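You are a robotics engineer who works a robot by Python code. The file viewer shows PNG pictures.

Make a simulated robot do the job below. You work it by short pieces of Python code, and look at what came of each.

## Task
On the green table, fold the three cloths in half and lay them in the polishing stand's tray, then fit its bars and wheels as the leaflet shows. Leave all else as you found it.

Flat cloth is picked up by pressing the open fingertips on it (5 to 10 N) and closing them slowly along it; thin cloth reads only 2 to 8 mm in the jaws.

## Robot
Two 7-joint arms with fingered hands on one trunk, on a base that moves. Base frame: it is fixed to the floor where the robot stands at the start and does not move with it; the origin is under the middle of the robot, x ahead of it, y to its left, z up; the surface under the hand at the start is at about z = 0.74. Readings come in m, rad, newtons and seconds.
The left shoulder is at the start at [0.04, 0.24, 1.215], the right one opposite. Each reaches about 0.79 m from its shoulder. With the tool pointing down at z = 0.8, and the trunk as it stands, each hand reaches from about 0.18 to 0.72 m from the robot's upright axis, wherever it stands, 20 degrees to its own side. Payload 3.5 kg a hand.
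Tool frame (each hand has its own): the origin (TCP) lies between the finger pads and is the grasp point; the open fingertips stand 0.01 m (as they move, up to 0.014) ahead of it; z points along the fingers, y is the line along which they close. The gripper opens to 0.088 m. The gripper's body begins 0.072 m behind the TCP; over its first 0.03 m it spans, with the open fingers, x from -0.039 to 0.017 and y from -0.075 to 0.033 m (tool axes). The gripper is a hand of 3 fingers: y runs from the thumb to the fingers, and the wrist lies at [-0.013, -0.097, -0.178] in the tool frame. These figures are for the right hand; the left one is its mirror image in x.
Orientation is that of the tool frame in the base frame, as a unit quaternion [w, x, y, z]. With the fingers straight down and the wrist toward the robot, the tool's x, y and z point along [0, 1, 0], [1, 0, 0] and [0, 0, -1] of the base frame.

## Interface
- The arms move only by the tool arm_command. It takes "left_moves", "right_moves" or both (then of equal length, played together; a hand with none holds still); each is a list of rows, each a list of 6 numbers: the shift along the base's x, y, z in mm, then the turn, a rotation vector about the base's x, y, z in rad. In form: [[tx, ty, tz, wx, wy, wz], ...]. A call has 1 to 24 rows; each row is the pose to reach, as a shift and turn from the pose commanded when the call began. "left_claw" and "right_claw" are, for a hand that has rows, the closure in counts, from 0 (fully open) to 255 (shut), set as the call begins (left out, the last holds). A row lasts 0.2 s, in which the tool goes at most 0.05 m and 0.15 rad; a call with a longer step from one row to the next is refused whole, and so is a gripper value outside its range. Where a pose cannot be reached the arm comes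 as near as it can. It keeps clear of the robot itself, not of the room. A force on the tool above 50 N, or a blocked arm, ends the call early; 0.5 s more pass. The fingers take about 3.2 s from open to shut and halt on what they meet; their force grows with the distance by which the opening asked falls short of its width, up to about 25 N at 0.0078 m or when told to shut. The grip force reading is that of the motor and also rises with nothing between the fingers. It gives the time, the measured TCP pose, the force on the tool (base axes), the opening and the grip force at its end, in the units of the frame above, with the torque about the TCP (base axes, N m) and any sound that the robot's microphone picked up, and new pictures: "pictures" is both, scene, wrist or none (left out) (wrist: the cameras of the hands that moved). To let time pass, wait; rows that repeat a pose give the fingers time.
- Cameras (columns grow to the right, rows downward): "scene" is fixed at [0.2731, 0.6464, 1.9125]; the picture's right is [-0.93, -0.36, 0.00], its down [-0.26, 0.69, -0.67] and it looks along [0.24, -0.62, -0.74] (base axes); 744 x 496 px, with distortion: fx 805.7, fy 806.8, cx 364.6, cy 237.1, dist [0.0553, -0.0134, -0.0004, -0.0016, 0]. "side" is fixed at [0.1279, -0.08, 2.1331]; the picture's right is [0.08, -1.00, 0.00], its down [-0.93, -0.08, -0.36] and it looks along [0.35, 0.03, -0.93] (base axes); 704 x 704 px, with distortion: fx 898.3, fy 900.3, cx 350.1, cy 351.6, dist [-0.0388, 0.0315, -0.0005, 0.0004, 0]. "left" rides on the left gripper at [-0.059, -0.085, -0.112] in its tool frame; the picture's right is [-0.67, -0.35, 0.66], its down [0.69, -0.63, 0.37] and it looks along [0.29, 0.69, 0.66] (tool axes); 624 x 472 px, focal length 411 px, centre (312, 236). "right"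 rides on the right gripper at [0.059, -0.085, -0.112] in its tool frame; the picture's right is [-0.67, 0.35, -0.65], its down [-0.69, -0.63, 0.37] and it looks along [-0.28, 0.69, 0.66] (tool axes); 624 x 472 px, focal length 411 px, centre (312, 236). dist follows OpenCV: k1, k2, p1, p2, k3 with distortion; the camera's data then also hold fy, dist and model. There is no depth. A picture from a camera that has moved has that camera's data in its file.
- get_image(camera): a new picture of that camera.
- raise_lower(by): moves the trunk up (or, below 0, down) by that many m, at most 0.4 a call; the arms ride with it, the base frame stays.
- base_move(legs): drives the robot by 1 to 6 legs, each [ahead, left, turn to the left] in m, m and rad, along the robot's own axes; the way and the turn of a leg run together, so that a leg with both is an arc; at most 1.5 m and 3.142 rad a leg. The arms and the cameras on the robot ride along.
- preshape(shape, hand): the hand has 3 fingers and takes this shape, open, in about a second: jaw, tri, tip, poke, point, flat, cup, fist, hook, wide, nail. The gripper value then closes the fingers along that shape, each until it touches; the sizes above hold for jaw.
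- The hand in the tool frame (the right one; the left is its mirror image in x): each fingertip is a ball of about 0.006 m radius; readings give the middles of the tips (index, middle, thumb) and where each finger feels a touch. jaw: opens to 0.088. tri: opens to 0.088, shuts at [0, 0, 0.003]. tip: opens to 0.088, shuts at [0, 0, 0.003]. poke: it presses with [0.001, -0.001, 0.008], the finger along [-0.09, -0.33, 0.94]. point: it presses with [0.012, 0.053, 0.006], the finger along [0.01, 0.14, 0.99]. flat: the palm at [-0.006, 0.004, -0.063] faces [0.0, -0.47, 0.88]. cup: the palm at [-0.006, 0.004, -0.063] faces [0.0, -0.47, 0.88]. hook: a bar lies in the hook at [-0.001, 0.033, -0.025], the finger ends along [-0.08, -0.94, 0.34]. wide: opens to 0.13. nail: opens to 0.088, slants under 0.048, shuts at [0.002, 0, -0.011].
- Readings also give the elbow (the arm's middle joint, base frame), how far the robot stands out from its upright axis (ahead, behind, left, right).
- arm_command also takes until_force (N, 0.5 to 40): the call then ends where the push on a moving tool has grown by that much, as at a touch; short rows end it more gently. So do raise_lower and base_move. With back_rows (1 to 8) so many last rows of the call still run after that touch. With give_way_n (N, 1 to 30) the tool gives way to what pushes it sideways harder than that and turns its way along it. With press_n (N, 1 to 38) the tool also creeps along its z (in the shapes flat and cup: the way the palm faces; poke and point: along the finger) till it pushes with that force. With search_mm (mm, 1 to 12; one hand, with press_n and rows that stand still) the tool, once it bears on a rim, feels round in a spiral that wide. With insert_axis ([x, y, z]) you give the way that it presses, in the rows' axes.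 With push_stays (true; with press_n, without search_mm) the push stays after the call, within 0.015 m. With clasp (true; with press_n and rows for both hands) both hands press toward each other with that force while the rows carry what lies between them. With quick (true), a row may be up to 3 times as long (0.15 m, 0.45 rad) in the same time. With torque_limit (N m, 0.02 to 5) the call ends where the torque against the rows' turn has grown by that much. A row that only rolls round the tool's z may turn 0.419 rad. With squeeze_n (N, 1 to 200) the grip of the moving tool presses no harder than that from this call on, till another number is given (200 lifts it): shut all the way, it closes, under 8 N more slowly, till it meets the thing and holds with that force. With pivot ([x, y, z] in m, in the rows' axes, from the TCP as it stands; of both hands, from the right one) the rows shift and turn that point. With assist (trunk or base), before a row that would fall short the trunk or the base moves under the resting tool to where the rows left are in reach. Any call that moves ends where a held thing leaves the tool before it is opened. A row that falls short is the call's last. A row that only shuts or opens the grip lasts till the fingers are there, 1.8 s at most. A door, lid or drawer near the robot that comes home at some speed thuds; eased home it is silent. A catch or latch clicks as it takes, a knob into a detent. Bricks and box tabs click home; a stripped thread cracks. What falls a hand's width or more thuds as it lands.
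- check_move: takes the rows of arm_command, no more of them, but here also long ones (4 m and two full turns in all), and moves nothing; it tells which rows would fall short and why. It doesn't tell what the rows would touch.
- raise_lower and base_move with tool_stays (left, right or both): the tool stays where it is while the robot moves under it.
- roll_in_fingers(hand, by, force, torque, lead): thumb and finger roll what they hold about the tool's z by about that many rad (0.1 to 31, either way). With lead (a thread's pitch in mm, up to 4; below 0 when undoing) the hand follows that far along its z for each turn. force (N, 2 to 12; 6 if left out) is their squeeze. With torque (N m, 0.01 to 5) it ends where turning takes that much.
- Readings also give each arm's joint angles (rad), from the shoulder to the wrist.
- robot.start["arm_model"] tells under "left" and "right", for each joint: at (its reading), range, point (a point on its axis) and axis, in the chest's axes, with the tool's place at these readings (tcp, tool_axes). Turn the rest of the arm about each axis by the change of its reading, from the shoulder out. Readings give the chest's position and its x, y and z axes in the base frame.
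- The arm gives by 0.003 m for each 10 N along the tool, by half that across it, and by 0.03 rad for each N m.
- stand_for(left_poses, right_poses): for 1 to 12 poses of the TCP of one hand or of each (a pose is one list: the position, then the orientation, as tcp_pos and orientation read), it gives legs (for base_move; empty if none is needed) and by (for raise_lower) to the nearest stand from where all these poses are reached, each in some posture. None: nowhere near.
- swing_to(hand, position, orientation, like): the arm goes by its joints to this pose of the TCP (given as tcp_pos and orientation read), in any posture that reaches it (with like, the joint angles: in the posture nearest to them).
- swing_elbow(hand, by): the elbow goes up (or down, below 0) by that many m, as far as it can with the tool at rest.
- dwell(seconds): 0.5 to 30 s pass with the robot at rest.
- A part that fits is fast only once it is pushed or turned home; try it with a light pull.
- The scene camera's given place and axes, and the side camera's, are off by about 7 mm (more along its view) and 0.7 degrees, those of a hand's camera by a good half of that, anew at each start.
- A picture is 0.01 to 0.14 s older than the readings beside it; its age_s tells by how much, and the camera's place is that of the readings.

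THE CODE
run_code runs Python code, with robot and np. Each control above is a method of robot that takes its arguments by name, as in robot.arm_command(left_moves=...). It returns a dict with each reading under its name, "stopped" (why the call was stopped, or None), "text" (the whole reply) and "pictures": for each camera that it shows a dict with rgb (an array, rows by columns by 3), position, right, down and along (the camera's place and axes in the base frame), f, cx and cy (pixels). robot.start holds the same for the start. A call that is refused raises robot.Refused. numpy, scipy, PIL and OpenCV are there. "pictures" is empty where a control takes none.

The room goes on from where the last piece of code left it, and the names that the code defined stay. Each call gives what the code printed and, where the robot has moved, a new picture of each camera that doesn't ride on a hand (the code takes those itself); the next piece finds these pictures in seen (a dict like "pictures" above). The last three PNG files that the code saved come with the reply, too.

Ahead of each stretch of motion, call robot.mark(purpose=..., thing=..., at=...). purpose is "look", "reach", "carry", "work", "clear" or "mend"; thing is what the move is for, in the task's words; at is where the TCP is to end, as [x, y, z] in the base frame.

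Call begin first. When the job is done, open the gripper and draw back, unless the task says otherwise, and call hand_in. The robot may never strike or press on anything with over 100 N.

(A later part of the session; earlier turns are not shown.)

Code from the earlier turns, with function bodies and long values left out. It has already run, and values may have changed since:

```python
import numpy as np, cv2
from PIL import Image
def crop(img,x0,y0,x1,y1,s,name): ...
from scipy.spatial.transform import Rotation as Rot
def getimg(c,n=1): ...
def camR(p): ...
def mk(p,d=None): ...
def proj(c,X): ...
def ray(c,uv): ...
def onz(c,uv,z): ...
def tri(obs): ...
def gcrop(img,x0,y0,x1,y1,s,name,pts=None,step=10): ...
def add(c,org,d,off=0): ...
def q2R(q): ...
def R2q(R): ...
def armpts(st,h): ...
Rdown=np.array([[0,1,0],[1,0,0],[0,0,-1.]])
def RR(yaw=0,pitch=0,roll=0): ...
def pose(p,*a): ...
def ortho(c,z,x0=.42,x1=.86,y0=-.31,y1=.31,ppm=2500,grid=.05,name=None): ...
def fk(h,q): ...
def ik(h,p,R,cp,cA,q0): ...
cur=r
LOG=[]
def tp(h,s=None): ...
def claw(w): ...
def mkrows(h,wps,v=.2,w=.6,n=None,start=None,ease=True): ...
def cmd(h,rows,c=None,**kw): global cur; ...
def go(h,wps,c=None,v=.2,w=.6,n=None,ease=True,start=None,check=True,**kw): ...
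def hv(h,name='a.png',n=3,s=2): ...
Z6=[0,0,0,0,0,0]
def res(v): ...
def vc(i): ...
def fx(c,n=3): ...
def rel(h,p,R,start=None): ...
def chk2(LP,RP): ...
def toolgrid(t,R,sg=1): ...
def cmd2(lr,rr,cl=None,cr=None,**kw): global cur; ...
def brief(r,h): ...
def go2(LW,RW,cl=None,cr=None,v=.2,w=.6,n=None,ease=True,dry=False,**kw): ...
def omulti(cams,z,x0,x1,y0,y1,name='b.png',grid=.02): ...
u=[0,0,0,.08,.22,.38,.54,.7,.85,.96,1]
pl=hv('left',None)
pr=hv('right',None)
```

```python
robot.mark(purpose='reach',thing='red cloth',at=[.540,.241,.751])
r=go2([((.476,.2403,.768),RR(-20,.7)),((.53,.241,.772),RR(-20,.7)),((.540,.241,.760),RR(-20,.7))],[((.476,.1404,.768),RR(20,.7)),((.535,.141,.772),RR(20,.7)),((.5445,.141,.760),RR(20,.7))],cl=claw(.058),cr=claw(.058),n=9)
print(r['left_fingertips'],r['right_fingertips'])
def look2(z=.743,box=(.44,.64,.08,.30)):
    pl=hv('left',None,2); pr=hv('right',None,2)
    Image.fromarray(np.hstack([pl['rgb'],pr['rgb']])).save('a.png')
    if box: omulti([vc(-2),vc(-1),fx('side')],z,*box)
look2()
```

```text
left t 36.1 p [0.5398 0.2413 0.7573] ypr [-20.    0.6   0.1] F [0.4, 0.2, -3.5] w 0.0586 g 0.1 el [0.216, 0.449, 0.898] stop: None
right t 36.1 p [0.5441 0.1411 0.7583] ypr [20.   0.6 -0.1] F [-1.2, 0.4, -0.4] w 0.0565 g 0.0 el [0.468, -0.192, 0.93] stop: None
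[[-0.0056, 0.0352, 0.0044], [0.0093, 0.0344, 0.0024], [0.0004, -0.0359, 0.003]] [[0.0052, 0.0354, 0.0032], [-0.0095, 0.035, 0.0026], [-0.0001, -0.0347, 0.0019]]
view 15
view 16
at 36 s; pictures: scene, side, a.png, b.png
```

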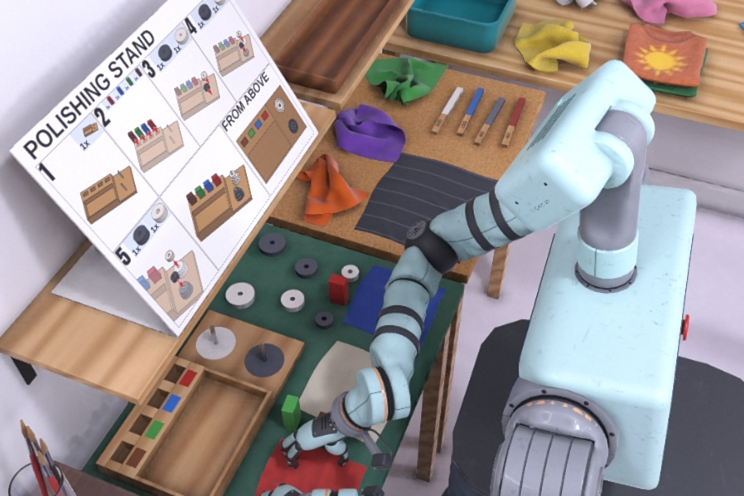

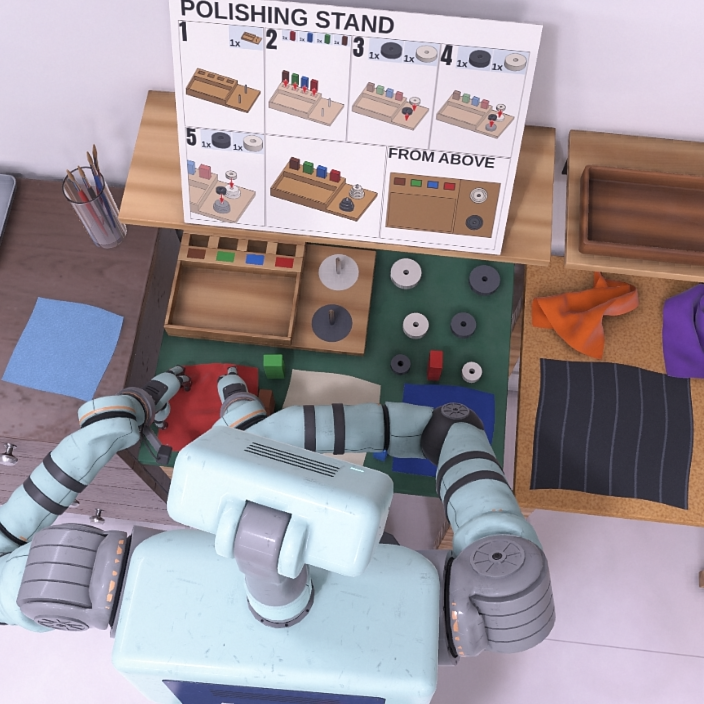

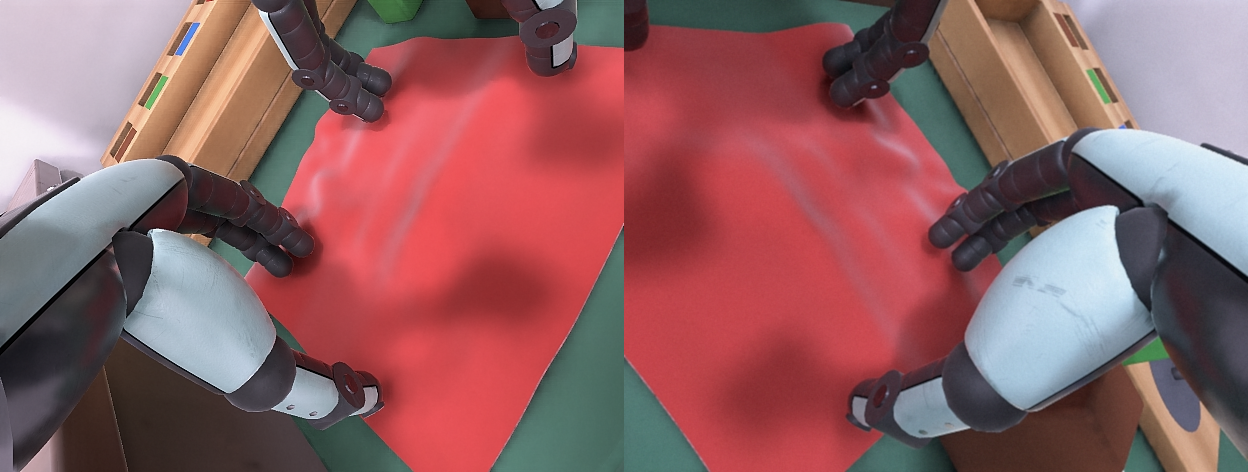

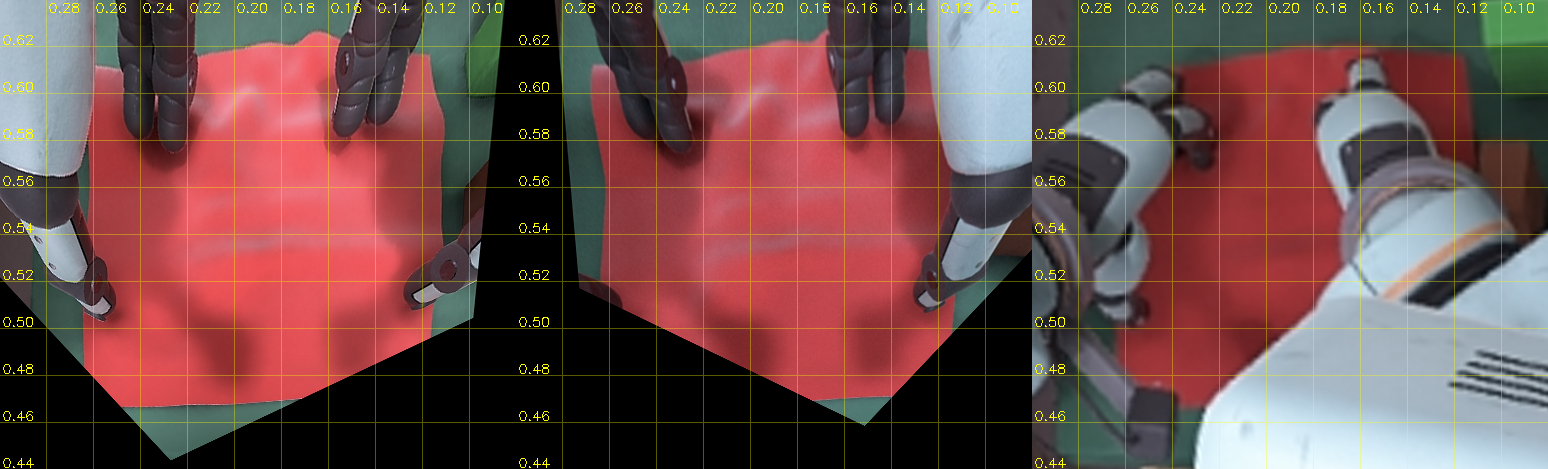

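```python
robot.mark(purpose='work',thing='red cloth',at=[.540,.241,.750])
r=cmd2([[0,0,-3,0,0,0],[0,0,-5,0,0,0]]+[[0,0,-5,0,0,0]]*3,[[0,0,-3,0,0,0],[0,0,-6,0,0,0]]+[[0,0,-6,0,0,0]]*3,press_n=7)
r=cmd2([Z6]*6,[Z6]*6,cl=255,cr=255,press_n=7,squeeze_n=7.5)
print(r['left_fingertips'],r['right_fingertips'])
look2()
```

```text
left t 37.6 p [0.5397 0.2416 0.75  ] ypr [-20.    0.5   0.2] F [0.6, 0.0, 7.5] w 0.0583 g 0.2 el [0.215, 0.447, 0.896] stop: None
    left_mean force : [1.01, 0.57, 9.87]
right t 37.6 p [0.5444 0.1411 0.7504] ypr [20.   0.6 -0.1] F [0.2, 0.0, 5.6] w 0.0594 g 0.2 el [0.467, -0.192, 0.928] stop: None
    right_mean force : [0.17, -0.04, 7.9]
left t 41.7 p [0.541  0.2404 0.7507] ypr [-20.    0.9   0.2] F [5.5, -0.8, 10.0] w 0.0191 g 1.7 el [0.214, 0.446, 0.896] stop: None
    left_mean force : [0.48, 0.48, 7.08]
right t 41.7 p [0.543  0.1408 0.7492] ypr [20.   0.6 -0. ] F [-3.5, -1.8, 5.1] w 0.0125 g 7.7 el [0.466, -0.192, 0.927] stop: None
    right_mean force : [-4.3, -2.21, 6.09]
    right_touch : [None, None, [0.0045, -0.0172, 0.0091]]
[[-0.0053, 0.009, 0.0047], [0.0108, 0.006, 0.0032], [0.0008, -0.0285, 0.0023]] [[0.0044, -0.0029, 0.0018], [-0.0093, 0.0131, 0.0017], [-0.0001, -0.0154, 0.0015]]
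view 17
view 18
at 42 s; pictures: scene, side, a.png, b.png
```

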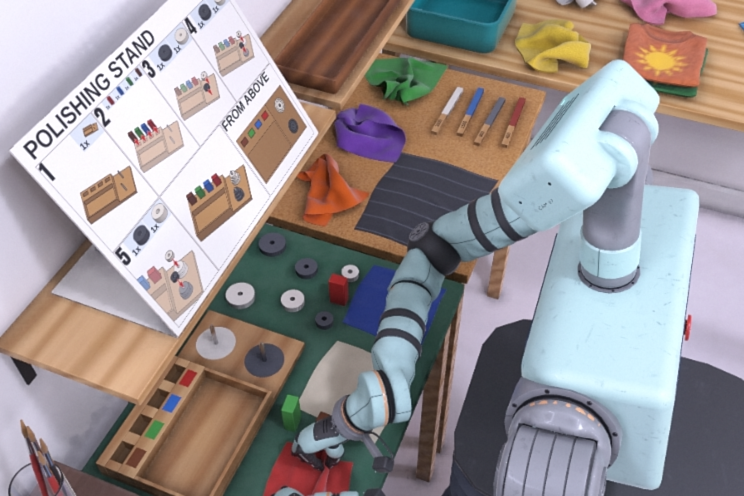

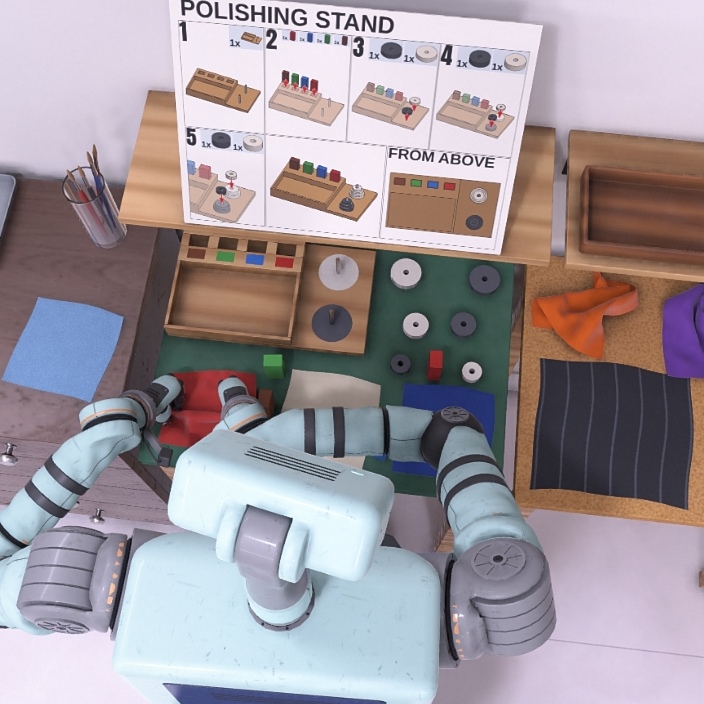

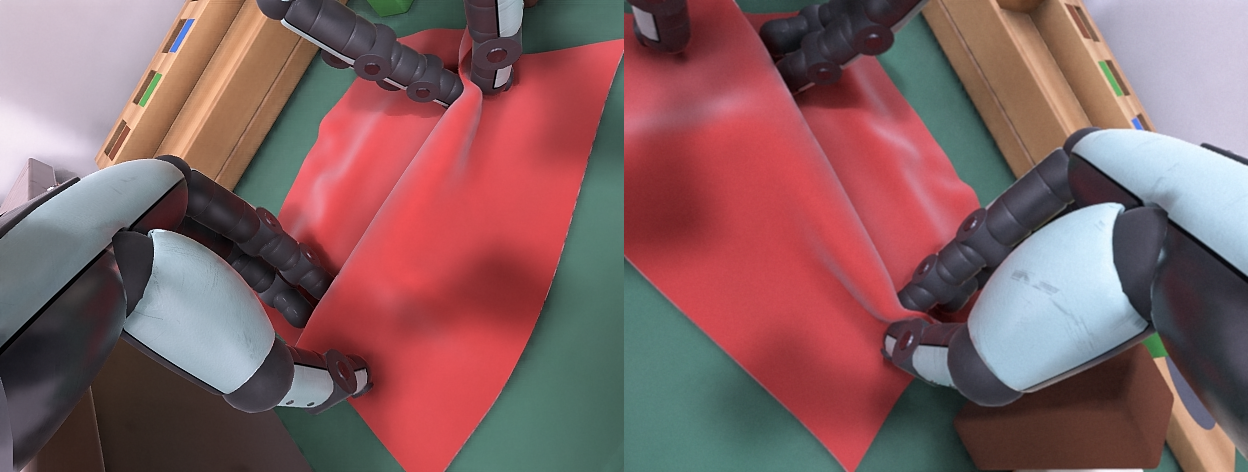

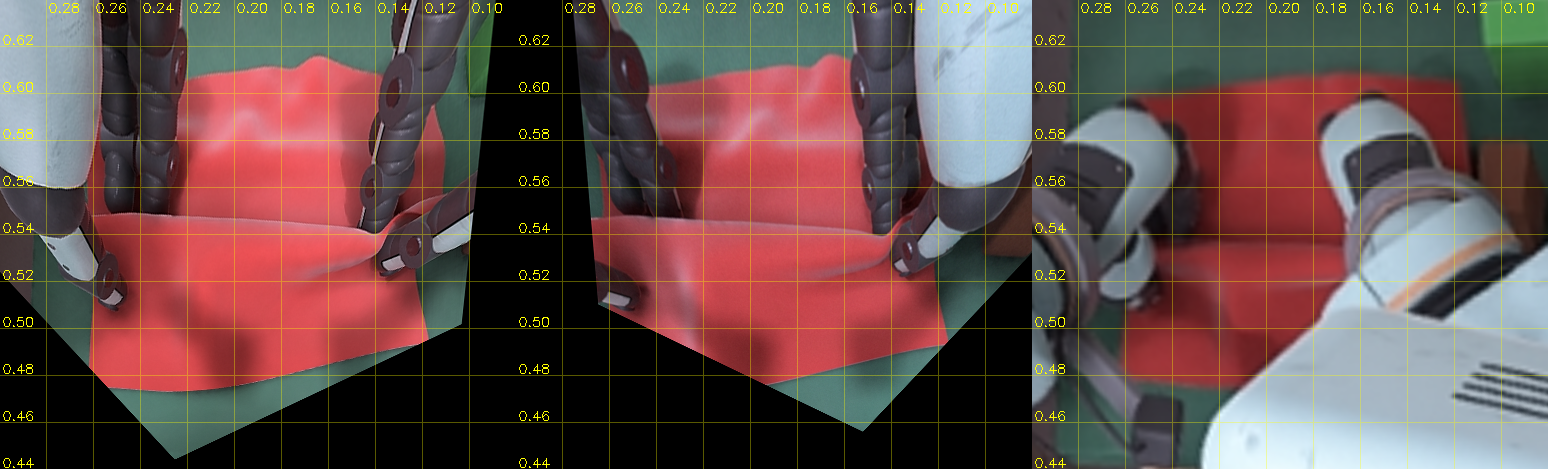

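```python
robot.mark(purpose='mend',thing='red cloth',at=[.540,.241,.753])
r=cmd2([[0,0,4,0,0,0],[0,0,5,0,0,0],[0,0,5,0,0,0],[0,0,5,0,0,0],[0,0,4.5,0,0,0]],[[1.5,.5,4,0,0,0],[3.5,1.2,6,0,0,0],[5.5,2,6,0,0,0],[7,2.5,6,0,0,0],[7,2.5,5.5,0,0,0]],cl=claw(.042),cr=claw(.034),squeeze_n=200)
print(r['left_fingertips'],r['right_fingertips'])
look2()
```

```text
left t 43.7 p [0.5391 0.2412 0.752 ] ypr [-20.    0.6   0.1] F [0.5, 1.0, -3.1] w 0.0429 g 0.1 el [0.214, 0.447, 0.897] stop: None
right t 43.7 p [0.5514 0.1437 0.7523] ypr [20.   0.6 -0.1] F [-1.8, 0.2, -0.4] w 0.0328 g 0.0 el [0.468, -0.19, 0.93] stop: None
[[-0.0051, 0.0269, 0.003], [0.0082, 0.0272, 0.0032], [0.0007, -0.0274, 0.0019]] [[0.0044, 0.0237, 0.003], [-0.0093, 0.0233, 0.0028], [0.0004, -0.0235, 0.0027]]
view 19
view 20
at 44 s; pictures: scene, side, a.png, b.png
```

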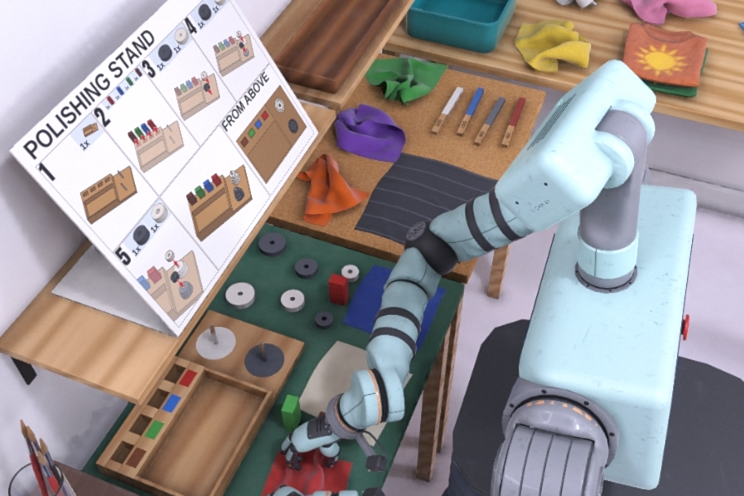

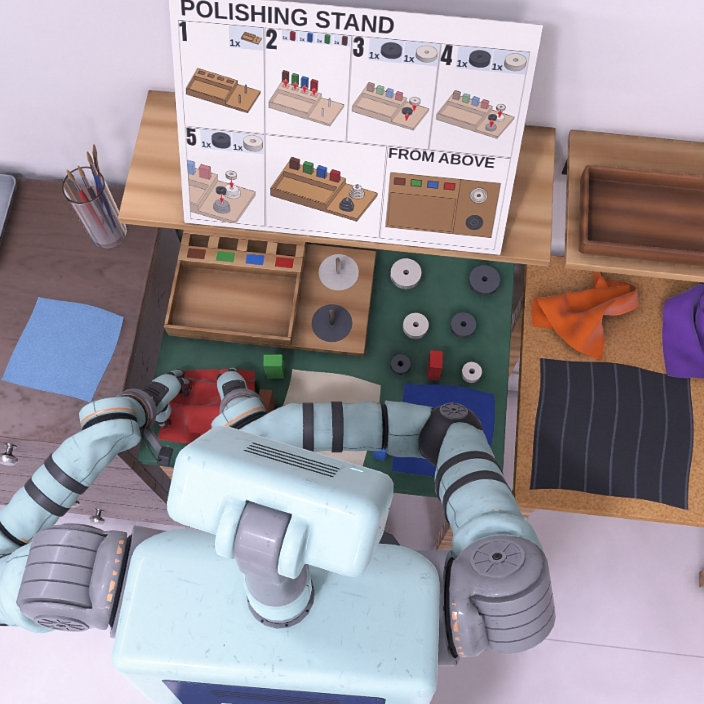

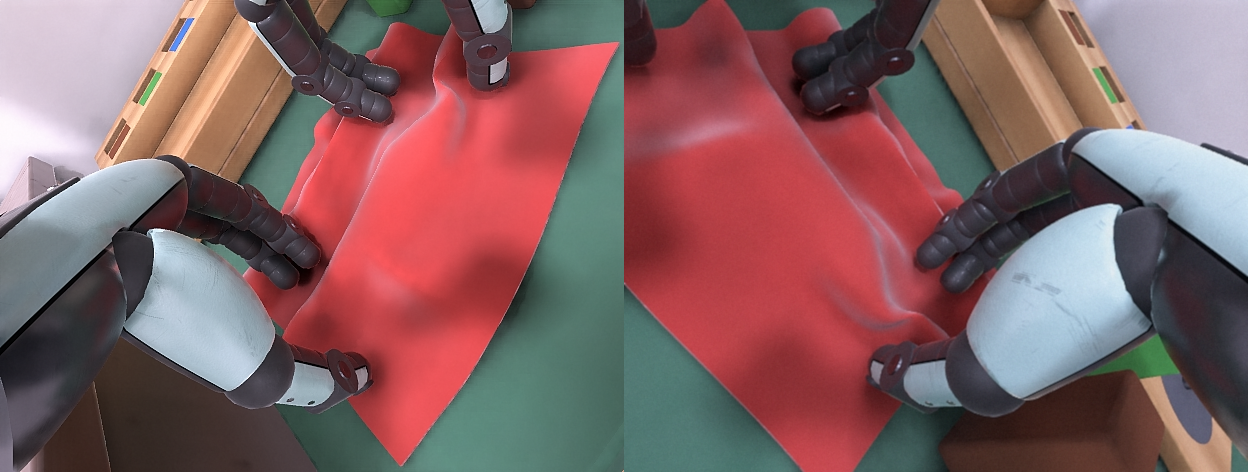

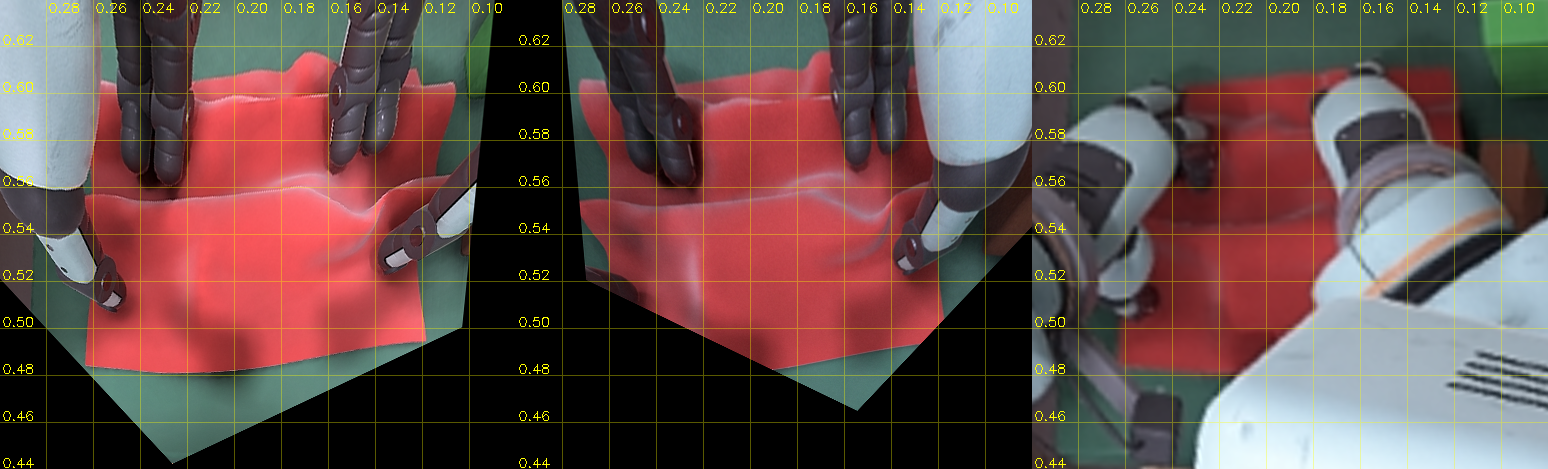

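```python
robot.mark(purpose='mend',thing='red cloth',at=[.522,.241,.772])
rows=[[0,0,-2.5,0,0,0],[-2,0,-2.8,0,0,0],[-7,0,-2.8,0,0,0],[-13,0,-2.8,0,0,0],[-18,0,-2.8,0,0,0],[-20,0,-2.8,0,0,0],[-20,0,3,0,0,0],[-20,0,12,0,0,0],[-18,0,20,0,0,0]]
r=cmd2(rows,rows)
look2()
```

```text
left t 46.0 p [0.5217 0.2415 0.7714] ypr [-20.    0.5   0.2] F [1.2, 1.6, -2.6] w 0.0432 g 0.1 el [0.2041, 0.456, 0.906] stop: None
right t 46.0 p [0.5332 0.1435 0.7724] ypr [20.   0.6 -0.1] F [-1.2, 0.6, -2.1] w 0.0336 g 0.0 el [0.465, -0.189, 0.927] stop: None
view 21
view 22
at 46 s; pictures: scene, side, a.png, b.png
```

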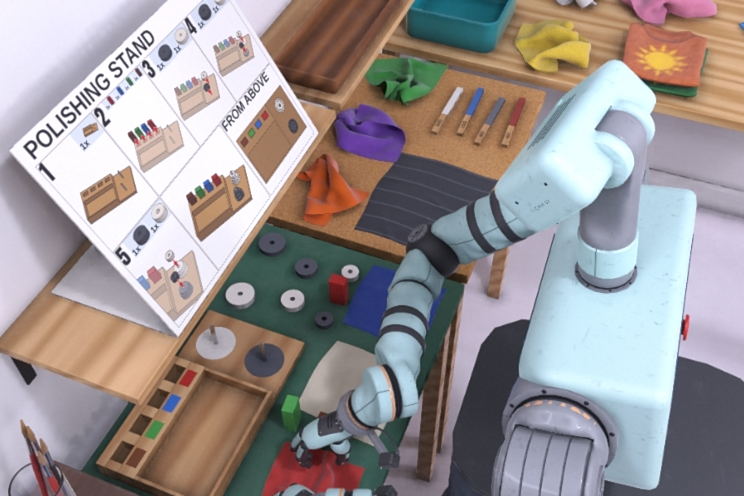

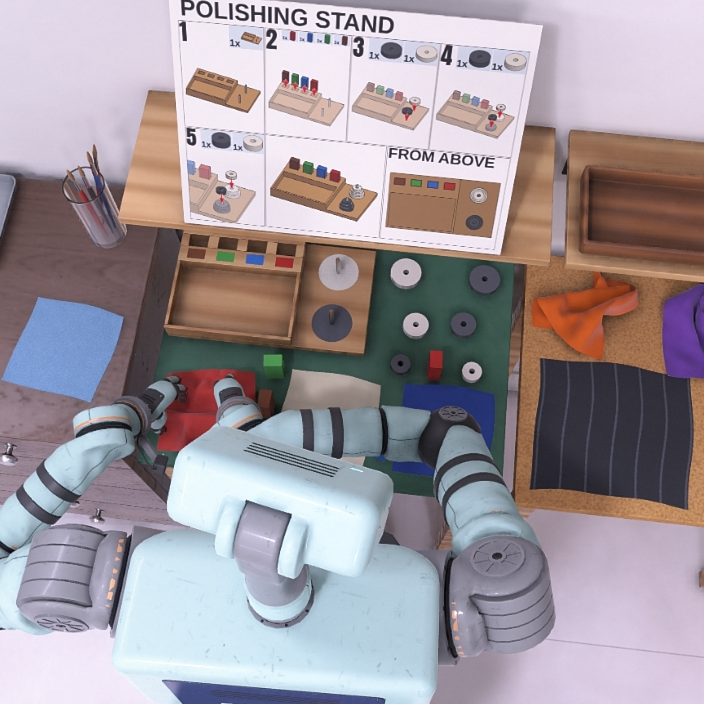

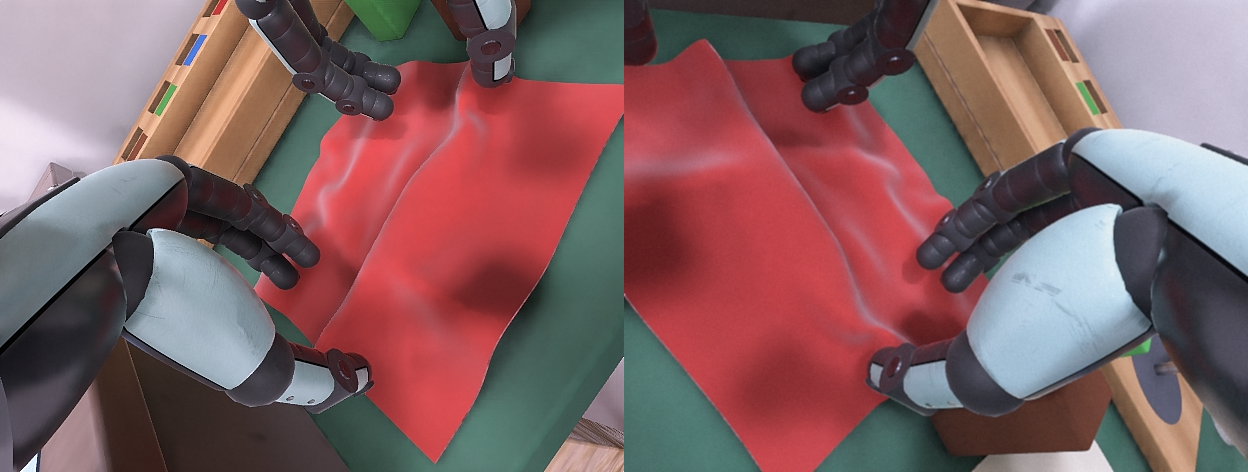

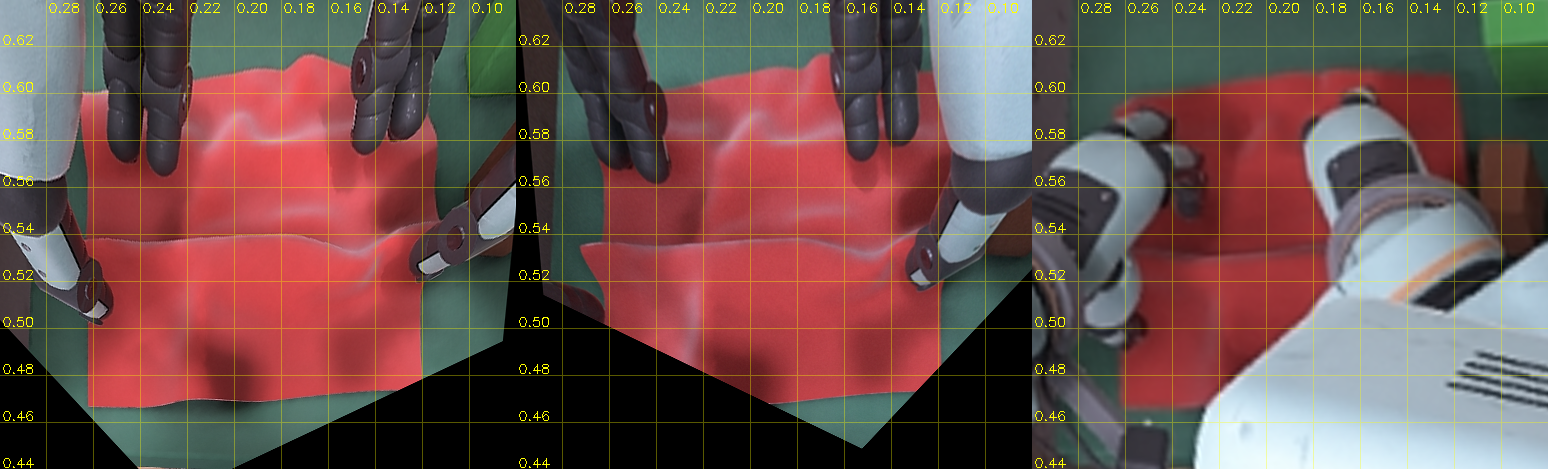

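```python
robot.mark(purpose='reach',thing='red cloth',at=[.5345,.2415,.751])
r=go2([((.5335,.2415,.768),RR(-20,.5)),((.5345,.2415,.754),RR(-20,.5))],[((.5415,.1415,.768),RR(20,.5)),((.5425,.1415,.754),RR(20,.5))],cl=claw(.054),cr=claw(.054),n=6)
robot.mark(purpose='work',thing='red cloth',at=[.56,.2415,.750])
r=cmd2([[0,0,-2,0,0,0]]*3,[[0,0,-2,0,0,0]]*3,press_n=6)
rows=[[x,0,0,0,0,0] for x in (4,7,10,13,16,19,22,24,25,25,25,25)]
r=cmd2(rows,rows,cl=255,cr=255,press_n=6)
print(r['left_fingertips'],r['right_fingertips'])
look2()
```

```text
left t 47.7 p [0.5344 0.2414 0.7537] ypr [-19.9   0.5  -0.1] F [0.4, -0.8, -1.5] w 0.0539 g 0.1 el [0.211, 0.45, 0.899] stop: None
right t 47.7 p [0.5425 0.1418 0.7541] ypr [20.   0.6 -0.1] F [-0.1, 0.3, 0.5] w 0.0554 g 0.1 el [0.4639, -0.192, 0.926] stop: None
left t 48.4 p [0.5343 0.2411 0.7501] ypr [-20.    0.4  -0. ] F [1.6, -0.1, 7.1] w 0.0536 g 0.1 el [0.21, 0.449, 0.898] stop: None
    left_mean force : [1.24, -0.14, 4.72]
right t 48.4 p [0.5424 0.1415 0.7505] ypr [20.   0.6 -0. ] F [1.1, 0.5, 6.6] w 0.0545 g 0.0 el [0.464, -0.192, 0.925] stop: None
    right_mean force : [0.76, 0.07, 4.72]
left t 51.3 p [0.5595 0.2407 0.7501] ypr [-19.9   0.8  -0.1] F [-4.3, -0.7, 5.3] w 0.0151 g 25.0 el [0.232, 0.446, 0.895] stop: None
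    left_mean force : [0.92, -3.31, 5.9]
right t 51.3 p [0.5675 0.1422 0.7494] ypr [19.9  0.3  0.1] F [1.1, 2.4, 3.3] w 0.0014 g 25.9 el [0.471, -0.192, 0.933] stop: None
    right_mean force : [-1.12, 2.41, 4.93]
[[-0.005, 0.0029, 0.0038], [0.0087, -0.0013, 0.0031], [0.0001, -0.0315, 0.0017]] [[0.0037, -0.006, 0.0004], [-0.0083, -0.0056, 0.0005], [0.0006, -0.0157, 0.0008]]
view 23
view 24
at 52 s; pictures: scene, side, a.png, b.png
```

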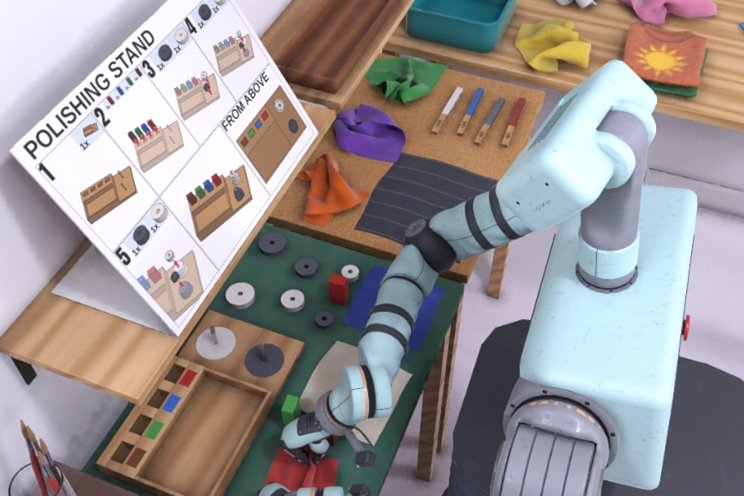

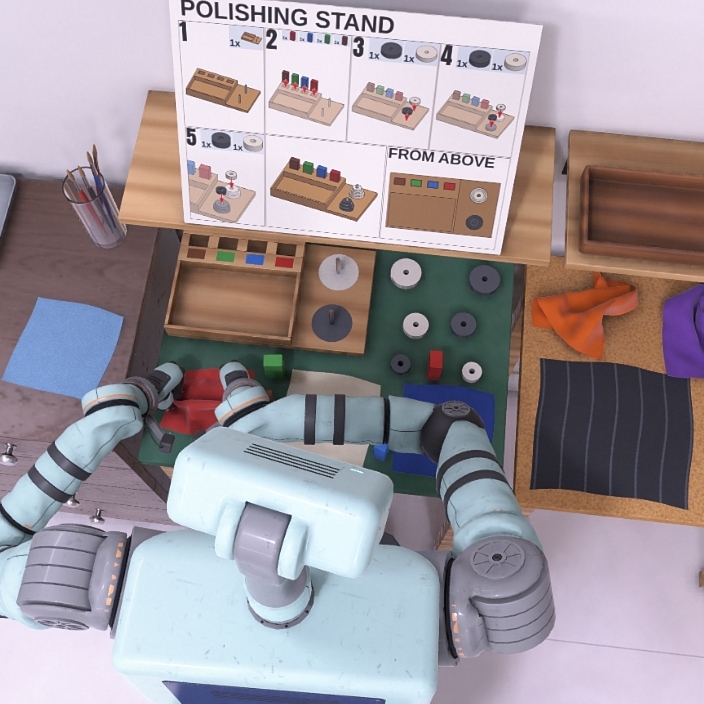

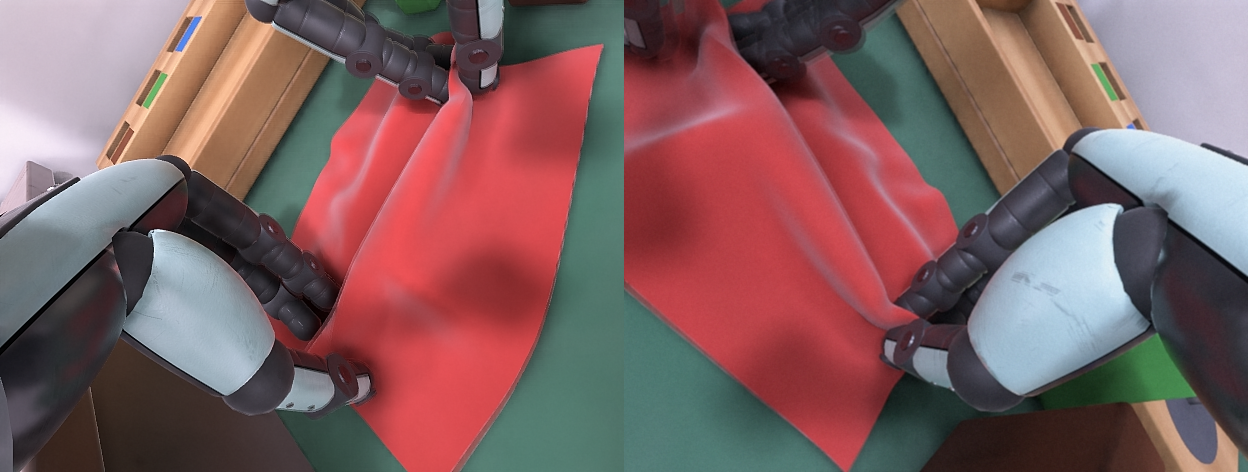

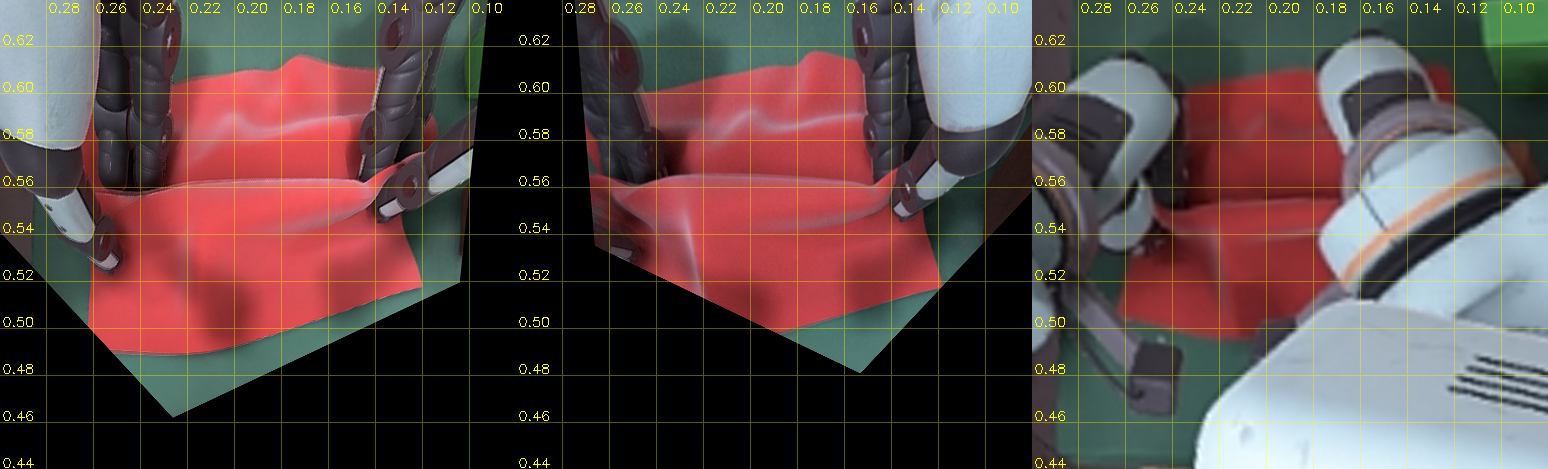

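```python
r=cmd('left',[[0,0,1.2,0,0,0],[0,0,2,0,0,0],[0,0,2,0,0,0],[0,0,2,0,0,0]],c=255)
print(r['left_fingertips'],r['right_fingertips'])
look2()
```

```text
left t 52.6 p [0.5593 0.2416 0.7502] ypr [-20.    0.6   0. ] F [0.4, -0.8, -0.2] w 0.0 g 25.3 el [0.233, 0.446, 0.895] stop: None
    left_mean force : [0.21, -0.72, 0.1]
[[-0.0052, -0.0057, 0.0002], [0.0087, -0.0066, 0.0002], [-0.0002, -0.016, 0.0015]] [[0.0045, -0.0056, 0.0001], [-0.0091, -0.0058, 0.001], [0.0001, -0.0158, 0.0023]]
view 25
view 26
at 53 s; pictures: scene, side, a.png, b.png
```

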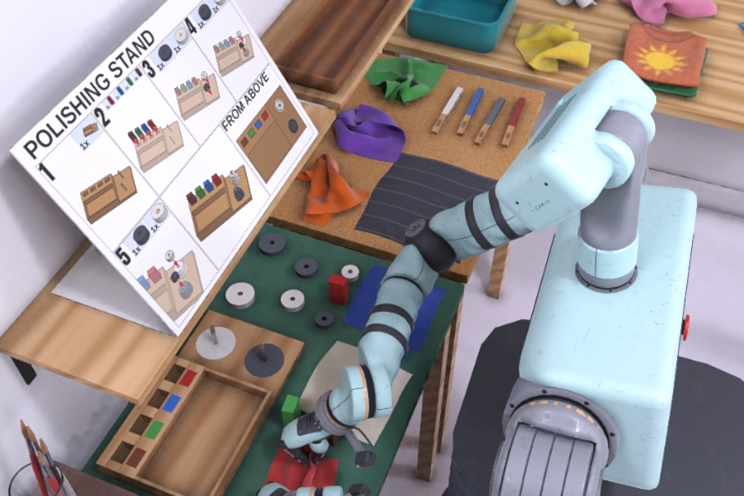

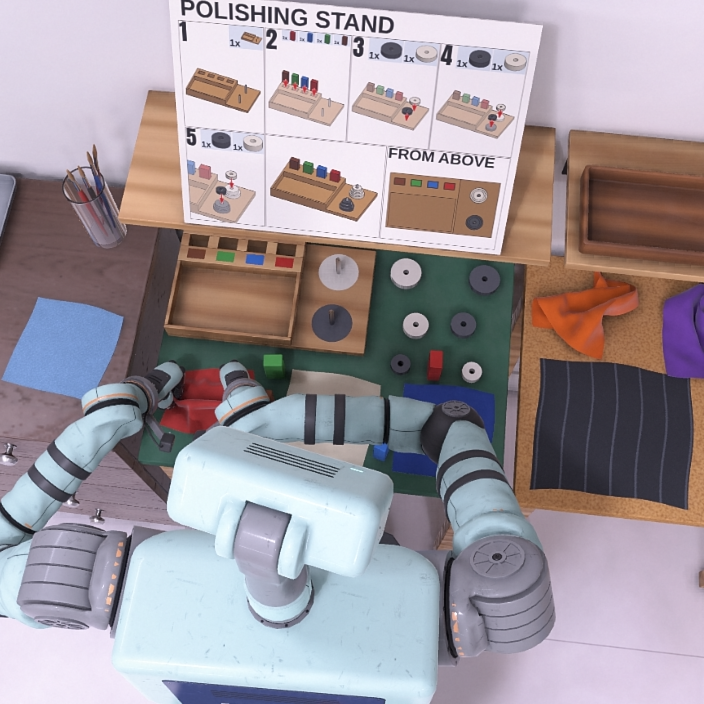

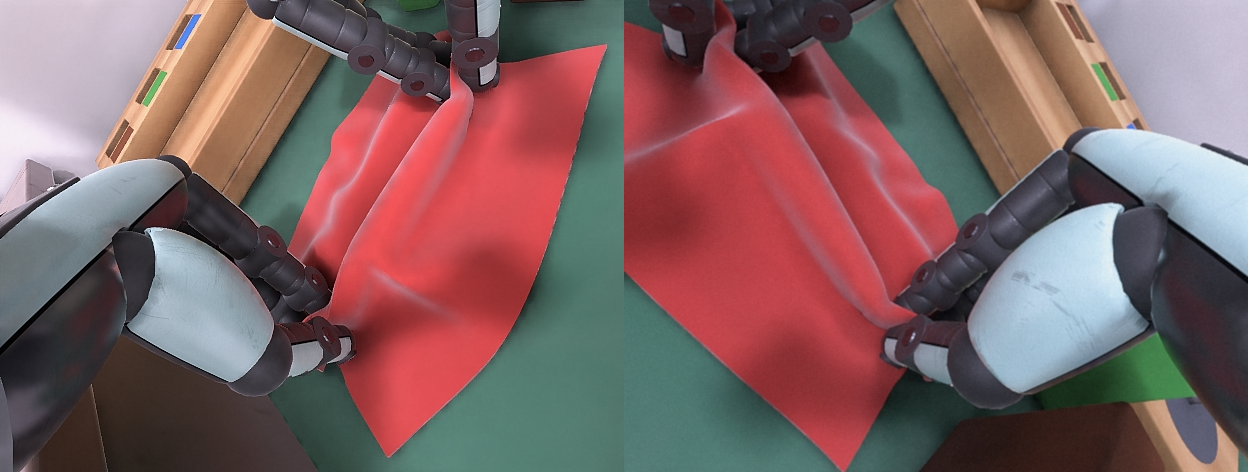

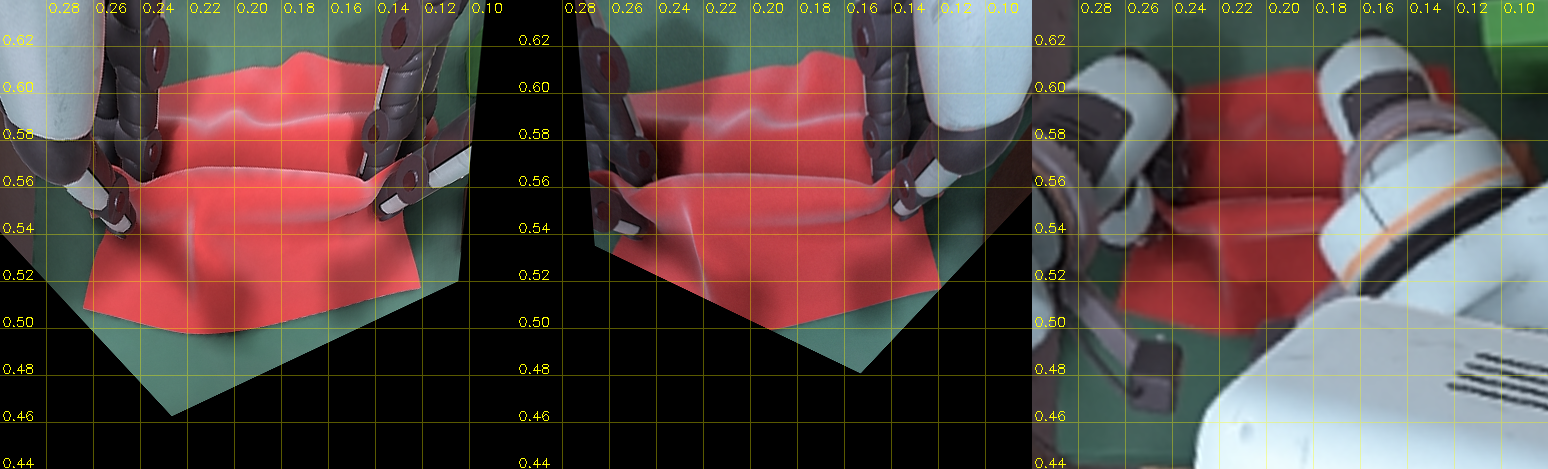

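```python
def RP(yaw,pitch): return Rot.from_euler('y',-pitch,degrees=True).as_matrix()@RR(yaw)
def pin(h):
    f=np.array(cur[h+'_fingertips']); return ((f[0]+f[1])/2+f[2])/2
def pinw(h):
    t,R=tp(h); return t+R@pin(h)
PIN={h:pin(h) for h in('left','right')}; print(PIN,pinw('left'),pinw('right'))
def pair(x,y,z,pitch,sep,skew=0,yl=-20,yr=20):
    RL,RRr=RP(yl,pitch),RP(yr,pitch)
    return (np.array([x+skew/2,y+sep/2,z])-RL@PIN['left'],RL),(np.array([x-skew/2,y-sep/2,z])-RRr@PIN['right'],RRr)
def gopair(W,**kw):
    ps=[pair(*w) for w in W]; return go2([p[0] for p in ps],[p[1] for p in ps],**kw)
robot.mark(purpose='carry',thing='red cloth',at=[.60,.24,.845])
r=gopair([(.553,.192,.785,0,.108,-.006),(.562,.191,.822,2,.110,-.003),(.59,.187,.845,5,.111,0)],v=.07)
look2(box=None)
```

```text
{'left': array([ 0.0008, -0.0111,  0.0009]), 'right': array([-0.0011, -0.0108,  0.0014])} [0.5492 0.2461 0.7492] [0.5577 0.1374 0.748 ]
left t 55.3 p [0.6003 0.238  0.8463] ypr [-20.    4.9   1.6] F [1.4, 1.1, -0.8] w 0.0 g 25.5 el [0.293, 0.462, 0.923] stop: None
right t 55.3 p [0.5998 0.1363 0.8465] ypr [20.2  4.9 -1.5] F [-1.3, 0.7, -1.6] w 0.0 g 24.9 el [0.494, -0.193, 0.965] stop: None
view 27
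view 28
at 55 s; pictures: scene, side, a.png
```

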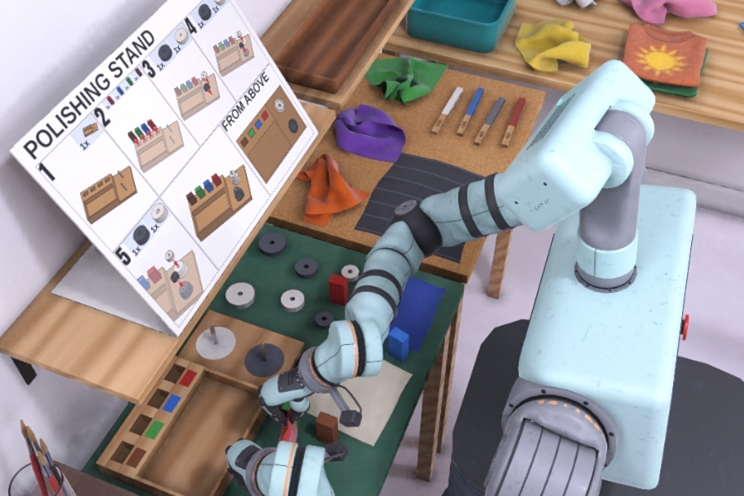

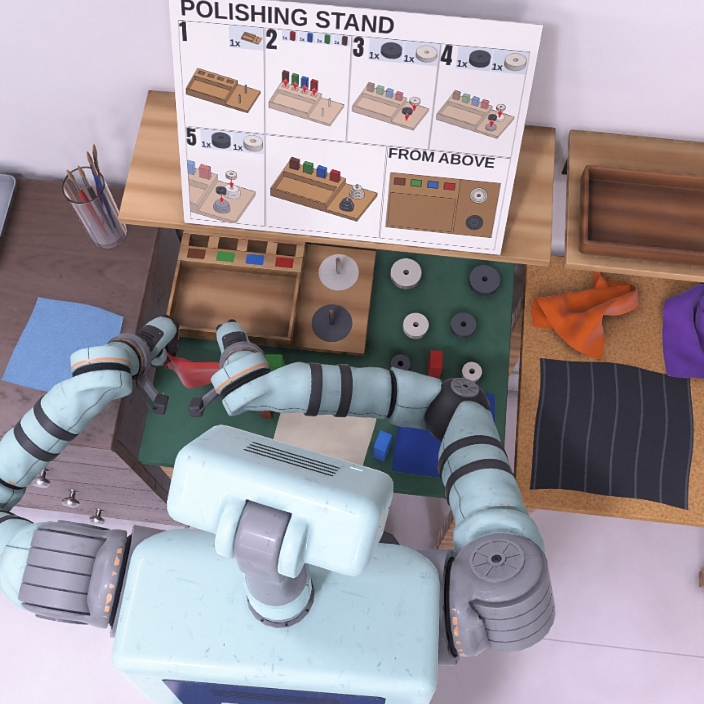

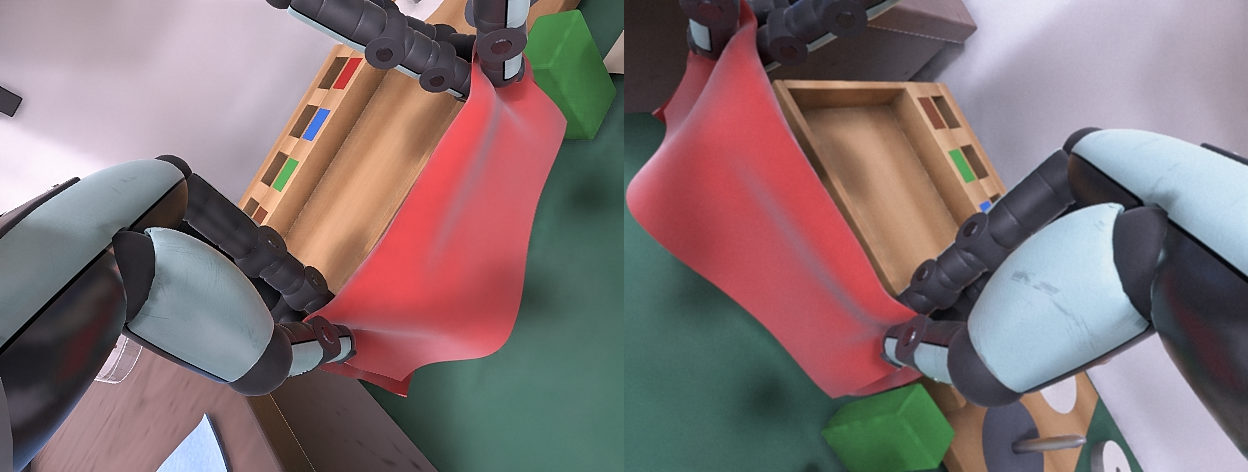

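```python
robot.mark(purpose='carry',thing='red cloth',at=[.742,.222,.776])
r=gopair([(.635,.184,.824,4,.112,0),(.675,.179,.808,2,.112,.002),(.706,.174,.795,0,.112,.003),(.732,.171,.775,-4,.112,.004)],v=.08)
look2(z=.76,box=(.63,.83,.05,.28))
```

```text
left t 58.5 p [0.7439 0.2218 0.7752] ypr [-20.2  -3.8  -1.3] F [-1.1, -0.6, -1.5] w 0.0 g 25.1 el [0.409, 0.387, 0.922] stop: None
right t 58.5 p [0.7404 0.1196 0.7754] ypr [20.2 -3.7  1.1] F [-1.5, -0.4, 0.1] w 0.0 g 25.3 el [0.5069, -0.165, 0.998] stop: None
view 29
view 30
at 58 s; pictures: scene, side, a.png, b.png
```

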